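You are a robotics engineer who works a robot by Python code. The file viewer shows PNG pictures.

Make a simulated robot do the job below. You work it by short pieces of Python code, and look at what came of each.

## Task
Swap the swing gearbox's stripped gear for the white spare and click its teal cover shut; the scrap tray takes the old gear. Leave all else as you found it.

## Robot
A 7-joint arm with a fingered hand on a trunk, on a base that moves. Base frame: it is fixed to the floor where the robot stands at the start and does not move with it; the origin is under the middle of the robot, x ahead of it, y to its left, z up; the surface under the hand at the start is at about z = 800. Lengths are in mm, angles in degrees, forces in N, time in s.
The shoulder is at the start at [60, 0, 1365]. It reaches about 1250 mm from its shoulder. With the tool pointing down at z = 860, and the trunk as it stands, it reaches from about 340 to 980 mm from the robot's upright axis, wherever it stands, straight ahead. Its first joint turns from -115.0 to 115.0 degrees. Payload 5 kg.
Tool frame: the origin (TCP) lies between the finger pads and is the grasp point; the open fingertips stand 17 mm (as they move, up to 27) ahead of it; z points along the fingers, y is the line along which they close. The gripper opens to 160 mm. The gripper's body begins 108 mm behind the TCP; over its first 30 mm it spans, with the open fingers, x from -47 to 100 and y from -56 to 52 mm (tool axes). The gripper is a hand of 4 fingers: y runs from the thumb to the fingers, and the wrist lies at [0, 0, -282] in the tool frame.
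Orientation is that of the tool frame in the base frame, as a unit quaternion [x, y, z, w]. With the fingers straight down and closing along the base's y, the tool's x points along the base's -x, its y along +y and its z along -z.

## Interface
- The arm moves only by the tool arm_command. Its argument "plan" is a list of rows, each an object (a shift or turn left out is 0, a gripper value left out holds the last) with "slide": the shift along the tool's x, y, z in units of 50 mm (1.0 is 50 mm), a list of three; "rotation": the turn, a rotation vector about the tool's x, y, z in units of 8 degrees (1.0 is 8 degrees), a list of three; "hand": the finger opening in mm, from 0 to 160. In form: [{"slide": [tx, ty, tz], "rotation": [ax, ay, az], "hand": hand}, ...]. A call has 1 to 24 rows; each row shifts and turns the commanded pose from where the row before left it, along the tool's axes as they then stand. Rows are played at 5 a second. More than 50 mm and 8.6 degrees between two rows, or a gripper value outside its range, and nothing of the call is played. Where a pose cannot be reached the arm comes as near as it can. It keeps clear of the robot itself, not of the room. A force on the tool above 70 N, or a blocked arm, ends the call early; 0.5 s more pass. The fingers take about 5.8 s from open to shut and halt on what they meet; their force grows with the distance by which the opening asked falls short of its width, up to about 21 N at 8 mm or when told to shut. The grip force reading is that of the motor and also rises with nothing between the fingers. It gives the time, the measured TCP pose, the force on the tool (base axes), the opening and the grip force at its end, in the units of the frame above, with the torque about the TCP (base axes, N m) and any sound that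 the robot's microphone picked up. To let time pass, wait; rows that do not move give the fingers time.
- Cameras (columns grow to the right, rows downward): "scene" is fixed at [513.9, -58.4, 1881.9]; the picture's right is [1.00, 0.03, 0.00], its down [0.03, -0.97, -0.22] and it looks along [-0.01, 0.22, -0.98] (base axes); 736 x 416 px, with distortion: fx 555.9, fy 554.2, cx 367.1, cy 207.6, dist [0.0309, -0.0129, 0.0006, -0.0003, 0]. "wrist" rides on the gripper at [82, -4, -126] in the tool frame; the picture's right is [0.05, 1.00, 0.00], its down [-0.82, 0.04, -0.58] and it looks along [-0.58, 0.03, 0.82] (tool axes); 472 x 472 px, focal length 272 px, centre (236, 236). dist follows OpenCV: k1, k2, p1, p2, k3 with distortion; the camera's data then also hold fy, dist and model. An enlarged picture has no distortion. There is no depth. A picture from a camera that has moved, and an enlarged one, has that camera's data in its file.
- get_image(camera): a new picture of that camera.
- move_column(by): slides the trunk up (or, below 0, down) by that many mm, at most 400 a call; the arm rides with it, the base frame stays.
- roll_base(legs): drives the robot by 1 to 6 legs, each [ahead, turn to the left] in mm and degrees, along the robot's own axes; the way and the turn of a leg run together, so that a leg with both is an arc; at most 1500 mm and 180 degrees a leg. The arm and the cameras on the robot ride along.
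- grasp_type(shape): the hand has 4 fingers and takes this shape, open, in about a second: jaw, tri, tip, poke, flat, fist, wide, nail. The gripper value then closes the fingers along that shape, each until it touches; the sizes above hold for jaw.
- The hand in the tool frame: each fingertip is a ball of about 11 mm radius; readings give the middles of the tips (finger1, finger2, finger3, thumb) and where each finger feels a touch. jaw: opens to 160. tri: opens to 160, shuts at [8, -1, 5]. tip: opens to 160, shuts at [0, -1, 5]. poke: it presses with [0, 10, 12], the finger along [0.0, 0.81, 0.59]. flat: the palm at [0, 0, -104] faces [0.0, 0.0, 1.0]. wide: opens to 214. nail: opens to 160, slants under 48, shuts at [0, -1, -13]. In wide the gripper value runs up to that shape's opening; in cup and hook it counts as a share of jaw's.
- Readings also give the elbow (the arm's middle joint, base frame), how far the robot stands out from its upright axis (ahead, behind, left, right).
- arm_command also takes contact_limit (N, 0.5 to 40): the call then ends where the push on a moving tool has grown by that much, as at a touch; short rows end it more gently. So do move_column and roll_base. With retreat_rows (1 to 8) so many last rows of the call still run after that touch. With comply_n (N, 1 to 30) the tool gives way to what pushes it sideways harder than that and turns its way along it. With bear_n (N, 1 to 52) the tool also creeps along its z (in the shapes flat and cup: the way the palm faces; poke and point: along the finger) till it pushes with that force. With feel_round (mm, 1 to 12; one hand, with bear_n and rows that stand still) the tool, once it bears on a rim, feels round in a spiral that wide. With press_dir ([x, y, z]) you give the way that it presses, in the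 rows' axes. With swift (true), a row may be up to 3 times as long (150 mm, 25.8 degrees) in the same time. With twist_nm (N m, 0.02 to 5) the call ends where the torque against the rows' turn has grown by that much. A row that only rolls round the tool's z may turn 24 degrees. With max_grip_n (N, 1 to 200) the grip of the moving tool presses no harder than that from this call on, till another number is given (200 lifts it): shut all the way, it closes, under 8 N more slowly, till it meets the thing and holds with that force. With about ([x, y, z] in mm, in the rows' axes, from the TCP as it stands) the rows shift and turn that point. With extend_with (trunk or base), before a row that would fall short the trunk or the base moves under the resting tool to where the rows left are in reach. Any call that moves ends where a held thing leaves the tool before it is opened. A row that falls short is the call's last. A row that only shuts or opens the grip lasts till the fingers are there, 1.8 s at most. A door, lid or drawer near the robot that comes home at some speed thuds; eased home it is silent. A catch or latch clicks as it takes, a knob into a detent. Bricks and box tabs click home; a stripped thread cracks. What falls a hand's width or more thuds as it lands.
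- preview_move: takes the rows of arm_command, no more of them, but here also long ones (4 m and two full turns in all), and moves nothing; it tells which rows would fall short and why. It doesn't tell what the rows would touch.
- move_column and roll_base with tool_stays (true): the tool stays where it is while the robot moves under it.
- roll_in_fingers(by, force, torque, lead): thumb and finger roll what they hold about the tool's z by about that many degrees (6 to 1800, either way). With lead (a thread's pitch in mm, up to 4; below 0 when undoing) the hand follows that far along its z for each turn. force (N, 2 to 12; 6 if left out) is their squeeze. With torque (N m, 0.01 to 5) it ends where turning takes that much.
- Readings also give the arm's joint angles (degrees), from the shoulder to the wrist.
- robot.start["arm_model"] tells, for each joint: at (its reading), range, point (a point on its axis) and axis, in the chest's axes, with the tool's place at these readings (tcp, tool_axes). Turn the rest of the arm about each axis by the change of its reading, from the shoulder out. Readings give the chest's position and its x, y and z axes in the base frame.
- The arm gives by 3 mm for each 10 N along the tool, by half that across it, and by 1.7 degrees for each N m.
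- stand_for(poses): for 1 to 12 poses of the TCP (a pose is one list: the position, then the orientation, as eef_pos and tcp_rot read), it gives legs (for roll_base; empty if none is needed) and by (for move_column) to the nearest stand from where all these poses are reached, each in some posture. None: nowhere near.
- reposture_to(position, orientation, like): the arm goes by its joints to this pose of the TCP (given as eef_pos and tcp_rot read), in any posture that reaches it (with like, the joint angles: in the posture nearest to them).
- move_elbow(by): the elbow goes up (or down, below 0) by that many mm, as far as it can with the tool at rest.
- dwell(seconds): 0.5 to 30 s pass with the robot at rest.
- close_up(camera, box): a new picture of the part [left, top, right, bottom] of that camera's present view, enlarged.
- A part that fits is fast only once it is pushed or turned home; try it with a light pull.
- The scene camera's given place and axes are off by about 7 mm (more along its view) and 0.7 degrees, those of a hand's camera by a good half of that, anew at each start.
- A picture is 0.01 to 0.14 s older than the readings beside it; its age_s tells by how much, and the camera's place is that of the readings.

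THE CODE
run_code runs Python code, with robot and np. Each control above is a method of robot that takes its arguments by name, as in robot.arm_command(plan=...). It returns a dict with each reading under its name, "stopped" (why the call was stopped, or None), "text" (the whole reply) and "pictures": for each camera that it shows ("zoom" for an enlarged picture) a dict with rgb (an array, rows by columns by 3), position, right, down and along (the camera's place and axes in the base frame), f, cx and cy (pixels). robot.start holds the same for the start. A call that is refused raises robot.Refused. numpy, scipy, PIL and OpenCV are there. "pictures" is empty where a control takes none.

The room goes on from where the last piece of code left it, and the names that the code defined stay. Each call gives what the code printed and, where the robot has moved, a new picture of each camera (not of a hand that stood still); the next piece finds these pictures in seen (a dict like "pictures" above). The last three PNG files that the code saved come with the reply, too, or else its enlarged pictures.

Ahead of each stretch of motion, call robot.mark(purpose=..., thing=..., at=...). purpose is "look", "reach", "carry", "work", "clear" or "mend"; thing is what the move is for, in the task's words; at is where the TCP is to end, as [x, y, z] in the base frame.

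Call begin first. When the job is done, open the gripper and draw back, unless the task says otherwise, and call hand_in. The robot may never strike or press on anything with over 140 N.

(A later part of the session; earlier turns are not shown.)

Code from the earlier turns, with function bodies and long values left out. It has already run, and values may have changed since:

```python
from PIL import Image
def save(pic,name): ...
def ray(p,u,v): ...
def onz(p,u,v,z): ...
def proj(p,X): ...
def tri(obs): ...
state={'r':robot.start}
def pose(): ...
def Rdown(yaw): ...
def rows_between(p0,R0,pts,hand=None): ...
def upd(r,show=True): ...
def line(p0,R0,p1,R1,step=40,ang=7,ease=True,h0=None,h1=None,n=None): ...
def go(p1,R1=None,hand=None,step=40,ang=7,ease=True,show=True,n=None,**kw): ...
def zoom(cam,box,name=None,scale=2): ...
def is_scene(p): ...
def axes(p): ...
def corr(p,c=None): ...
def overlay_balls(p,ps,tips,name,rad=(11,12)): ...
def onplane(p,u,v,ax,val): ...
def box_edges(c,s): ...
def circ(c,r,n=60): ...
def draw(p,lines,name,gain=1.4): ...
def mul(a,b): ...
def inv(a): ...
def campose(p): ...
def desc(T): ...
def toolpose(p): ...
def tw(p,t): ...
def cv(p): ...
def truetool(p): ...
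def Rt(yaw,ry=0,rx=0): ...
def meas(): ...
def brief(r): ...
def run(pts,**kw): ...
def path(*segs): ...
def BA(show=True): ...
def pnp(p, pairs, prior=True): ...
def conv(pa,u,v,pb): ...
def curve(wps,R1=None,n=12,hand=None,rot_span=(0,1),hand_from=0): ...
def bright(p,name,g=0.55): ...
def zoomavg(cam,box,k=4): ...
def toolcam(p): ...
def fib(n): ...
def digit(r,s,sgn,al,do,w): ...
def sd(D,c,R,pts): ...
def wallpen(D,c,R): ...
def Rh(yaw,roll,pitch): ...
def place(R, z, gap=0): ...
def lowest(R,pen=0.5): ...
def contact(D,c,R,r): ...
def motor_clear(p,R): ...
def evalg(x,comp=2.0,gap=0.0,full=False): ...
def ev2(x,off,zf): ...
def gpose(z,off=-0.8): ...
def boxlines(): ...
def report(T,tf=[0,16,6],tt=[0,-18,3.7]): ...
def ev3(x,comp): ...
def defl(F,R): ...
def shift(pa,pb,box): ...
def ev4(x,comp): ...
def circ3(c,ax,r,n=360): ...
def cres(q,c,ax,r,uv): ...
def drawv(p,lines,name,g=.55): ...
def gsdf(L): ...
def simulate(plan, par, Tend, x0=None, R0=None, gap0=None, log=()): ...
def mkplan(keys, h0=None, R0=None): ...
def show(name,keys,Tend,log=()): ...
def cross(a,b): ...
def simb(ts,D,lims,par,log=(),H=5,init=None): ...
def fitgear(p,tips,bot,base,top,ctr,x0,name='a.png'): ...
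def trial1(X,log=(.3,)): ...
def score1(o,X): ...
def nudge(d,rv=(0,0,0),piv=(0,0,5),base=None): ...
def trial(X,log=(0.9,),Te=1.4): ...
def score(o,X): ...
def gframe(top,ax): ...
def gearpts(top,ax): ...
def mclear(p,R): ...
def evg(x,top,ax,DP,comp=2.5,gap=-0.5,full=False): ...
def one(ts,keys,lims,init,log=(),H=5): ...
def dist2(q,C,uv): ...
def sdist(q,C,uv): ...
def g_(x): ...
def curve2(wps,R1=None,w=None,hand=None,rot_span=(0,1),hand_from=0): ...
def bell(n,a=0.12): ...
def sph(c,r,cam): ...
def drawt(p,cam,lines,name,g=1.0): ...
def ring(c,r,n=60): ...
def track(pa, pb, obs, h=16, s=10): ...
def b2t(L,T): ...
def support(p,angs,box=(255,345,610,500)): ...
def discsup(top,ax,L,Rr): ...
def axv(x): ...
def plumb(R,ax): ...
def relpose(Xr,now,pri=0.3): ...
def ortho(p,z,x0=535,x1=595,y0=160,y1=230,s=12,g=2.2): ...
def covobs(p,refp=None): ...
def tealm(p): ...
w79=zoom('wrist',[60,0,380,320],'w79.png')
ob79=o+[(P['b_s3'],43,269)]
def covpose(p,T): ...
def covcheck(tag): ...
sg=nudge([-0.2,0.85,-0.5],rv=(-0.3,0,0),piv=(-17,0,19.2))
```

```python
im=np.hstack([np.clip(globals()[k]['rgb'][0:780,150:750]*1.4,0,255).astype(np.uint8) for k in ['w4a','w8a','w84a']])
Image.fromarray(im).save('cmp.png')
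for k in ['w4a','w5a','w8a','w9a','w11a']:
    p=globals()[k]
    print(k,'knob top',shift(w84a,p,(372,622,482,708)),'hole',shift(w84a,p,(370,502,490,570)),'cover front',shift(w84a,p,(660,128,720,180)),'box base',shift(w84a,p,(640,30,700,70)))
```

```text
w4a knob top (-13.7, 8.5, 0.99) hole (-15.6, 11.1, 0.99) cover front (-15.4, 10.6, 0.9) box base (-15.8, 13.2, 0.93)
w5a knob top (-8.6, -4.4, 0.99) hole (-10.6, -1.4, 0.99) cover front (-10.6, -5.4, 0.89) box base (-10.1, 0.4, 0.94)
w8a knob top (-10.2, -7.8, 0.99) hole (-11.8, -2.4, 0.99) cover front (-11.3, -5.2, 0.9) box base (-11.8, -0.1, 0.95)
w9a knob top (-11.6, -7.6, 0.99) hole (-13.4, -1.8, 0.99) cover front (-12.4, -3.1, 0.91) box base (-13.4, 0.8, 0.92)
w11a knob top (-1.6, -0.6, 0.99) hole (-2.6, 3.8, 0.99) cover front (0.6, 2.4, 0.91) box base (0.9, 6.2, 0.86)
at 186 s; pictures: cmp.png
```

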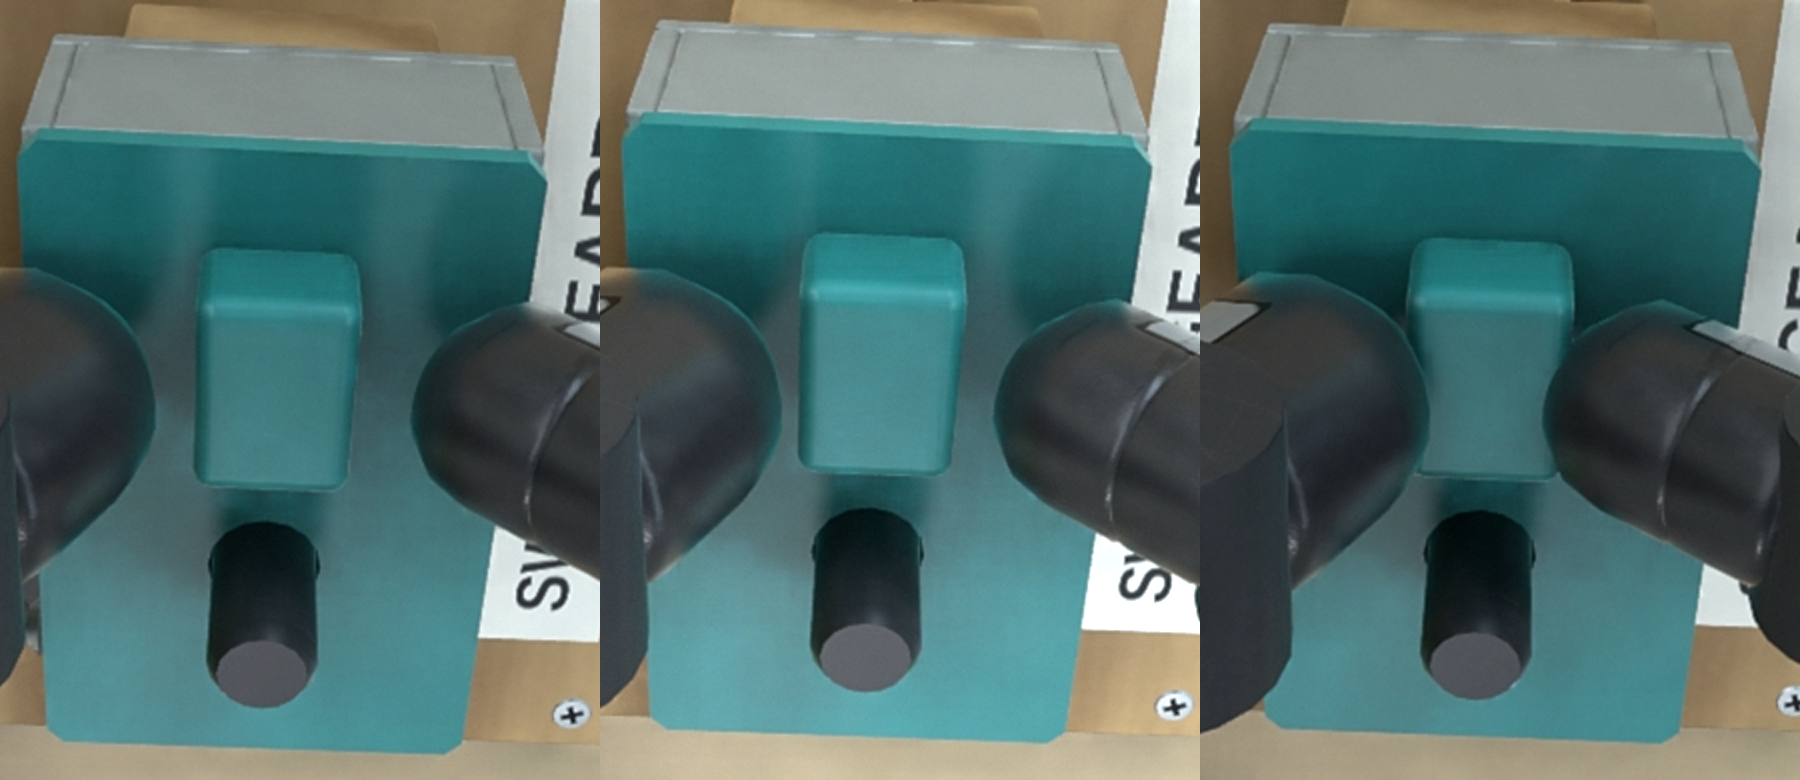

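```python
robot.mark(purpose='clear',thing='teal cover',at=[530,130,1020])
pre=path(dict(d=[0,0,-0.8],n=1,hand=24),dict(n=1,hand=24))
p0=state['cmd']; state['cmd']=(pre[-1][0],pre[-1][1])
cp=curve2([[563.4,169.5,950],[560,165,990],[530,130,1020]],R1=Rdown(90),w=bell(12,0.25),hand=70,hand_from=0.25)
state['cmd']=p0
r=run(pre+cp)
wf=zoom('wrist',[90,90,290,290],'wf.png')
sf=zoom('scene',[320,50,600,400],'sf.png')
```

```text
t: 190.6 | eef_pos: [531.0, 131.5, 1022.4] | tcp_rot: [-0.706, 0.708, 0.0, 0.002] | force: [0.1, 0.3, -0.8] | moment: [0.0, 0.06, 0.03] | gripper_width: 69.1 | finger_force: 0.1 | fingertips: [[30.4, 124.8, -15.2], [0.2, 44.8, 6.4], [-31.2, 121.6, -11.5], [-0.7, -47.9, 4.1]]
   stopped: None cmd [ 530.  130. 1020.] [90.  0. -0.] meas [ 530.74  130.75 1021.67] [89.9  -0.18  0.1 ]
at 191 s; pictures: scene, wrist, wf.png, sf.png
```

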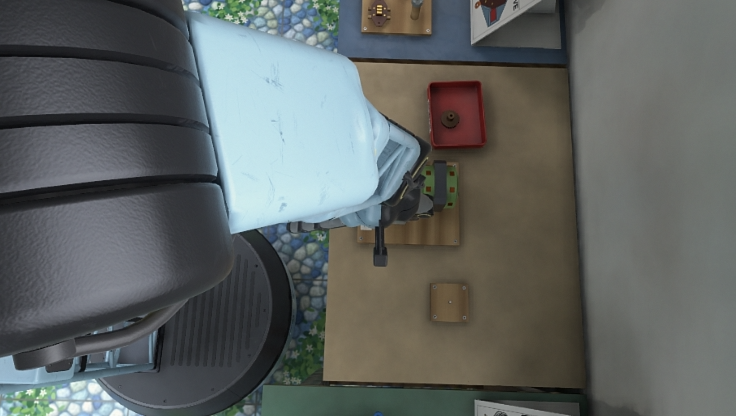

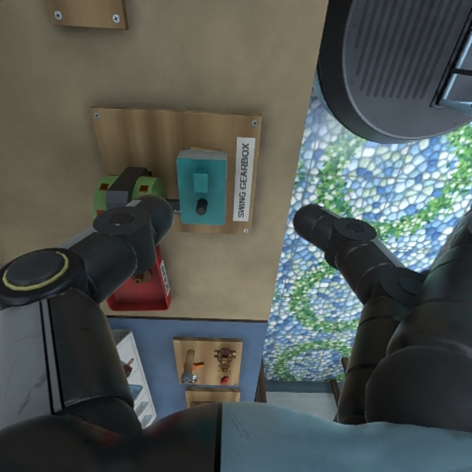

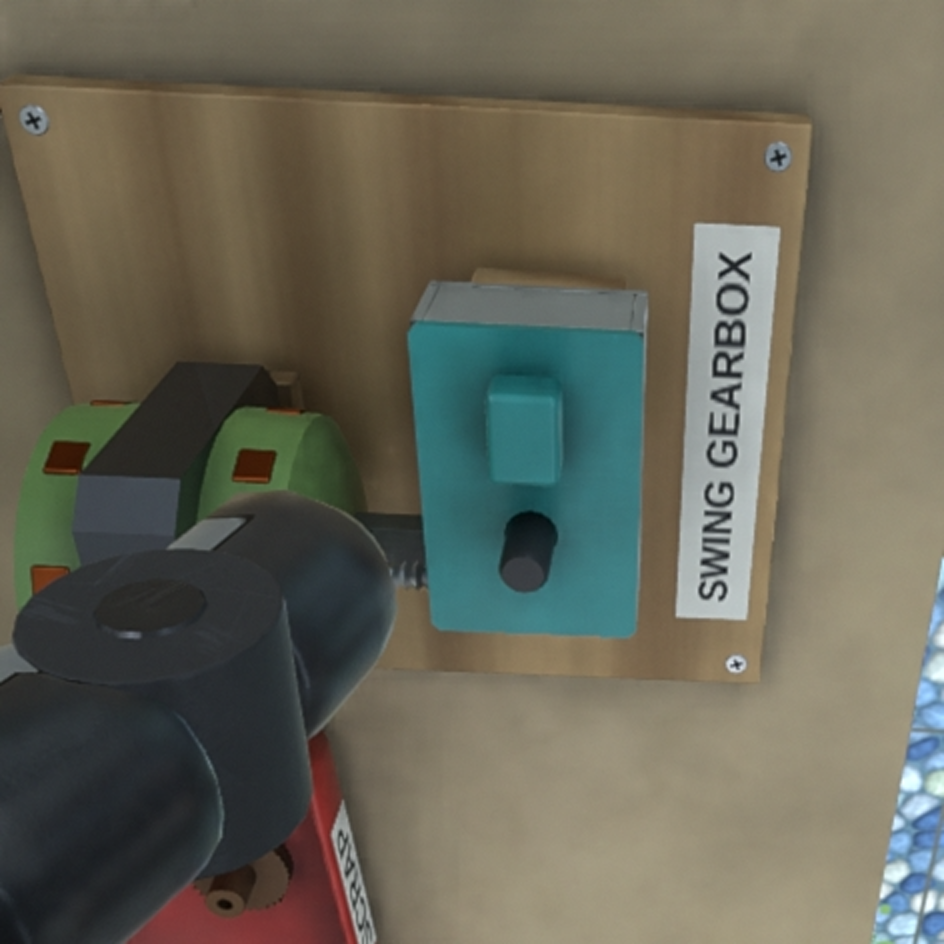

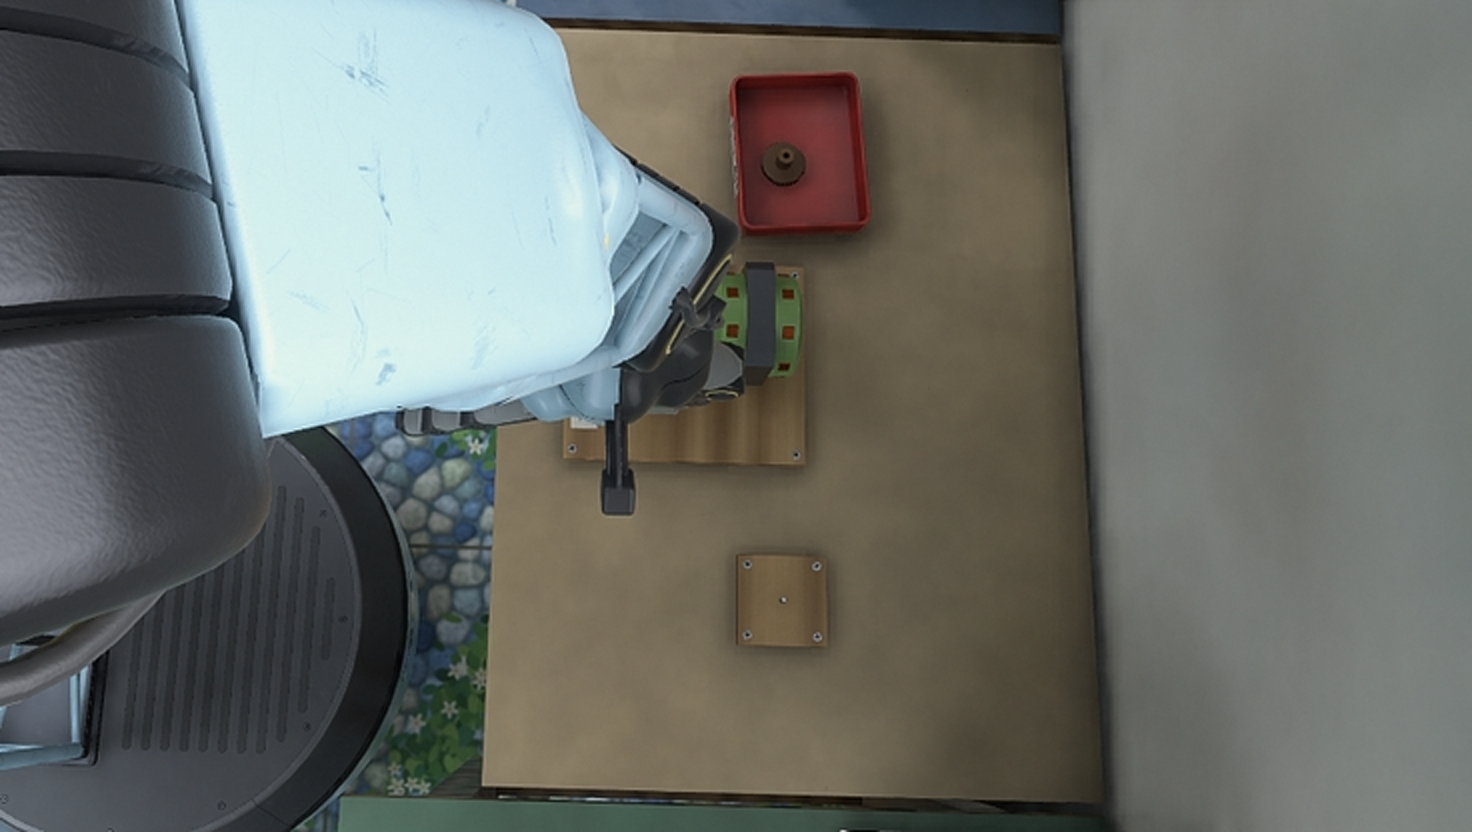

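Request:
hand_in()

```text
Handed in.
```

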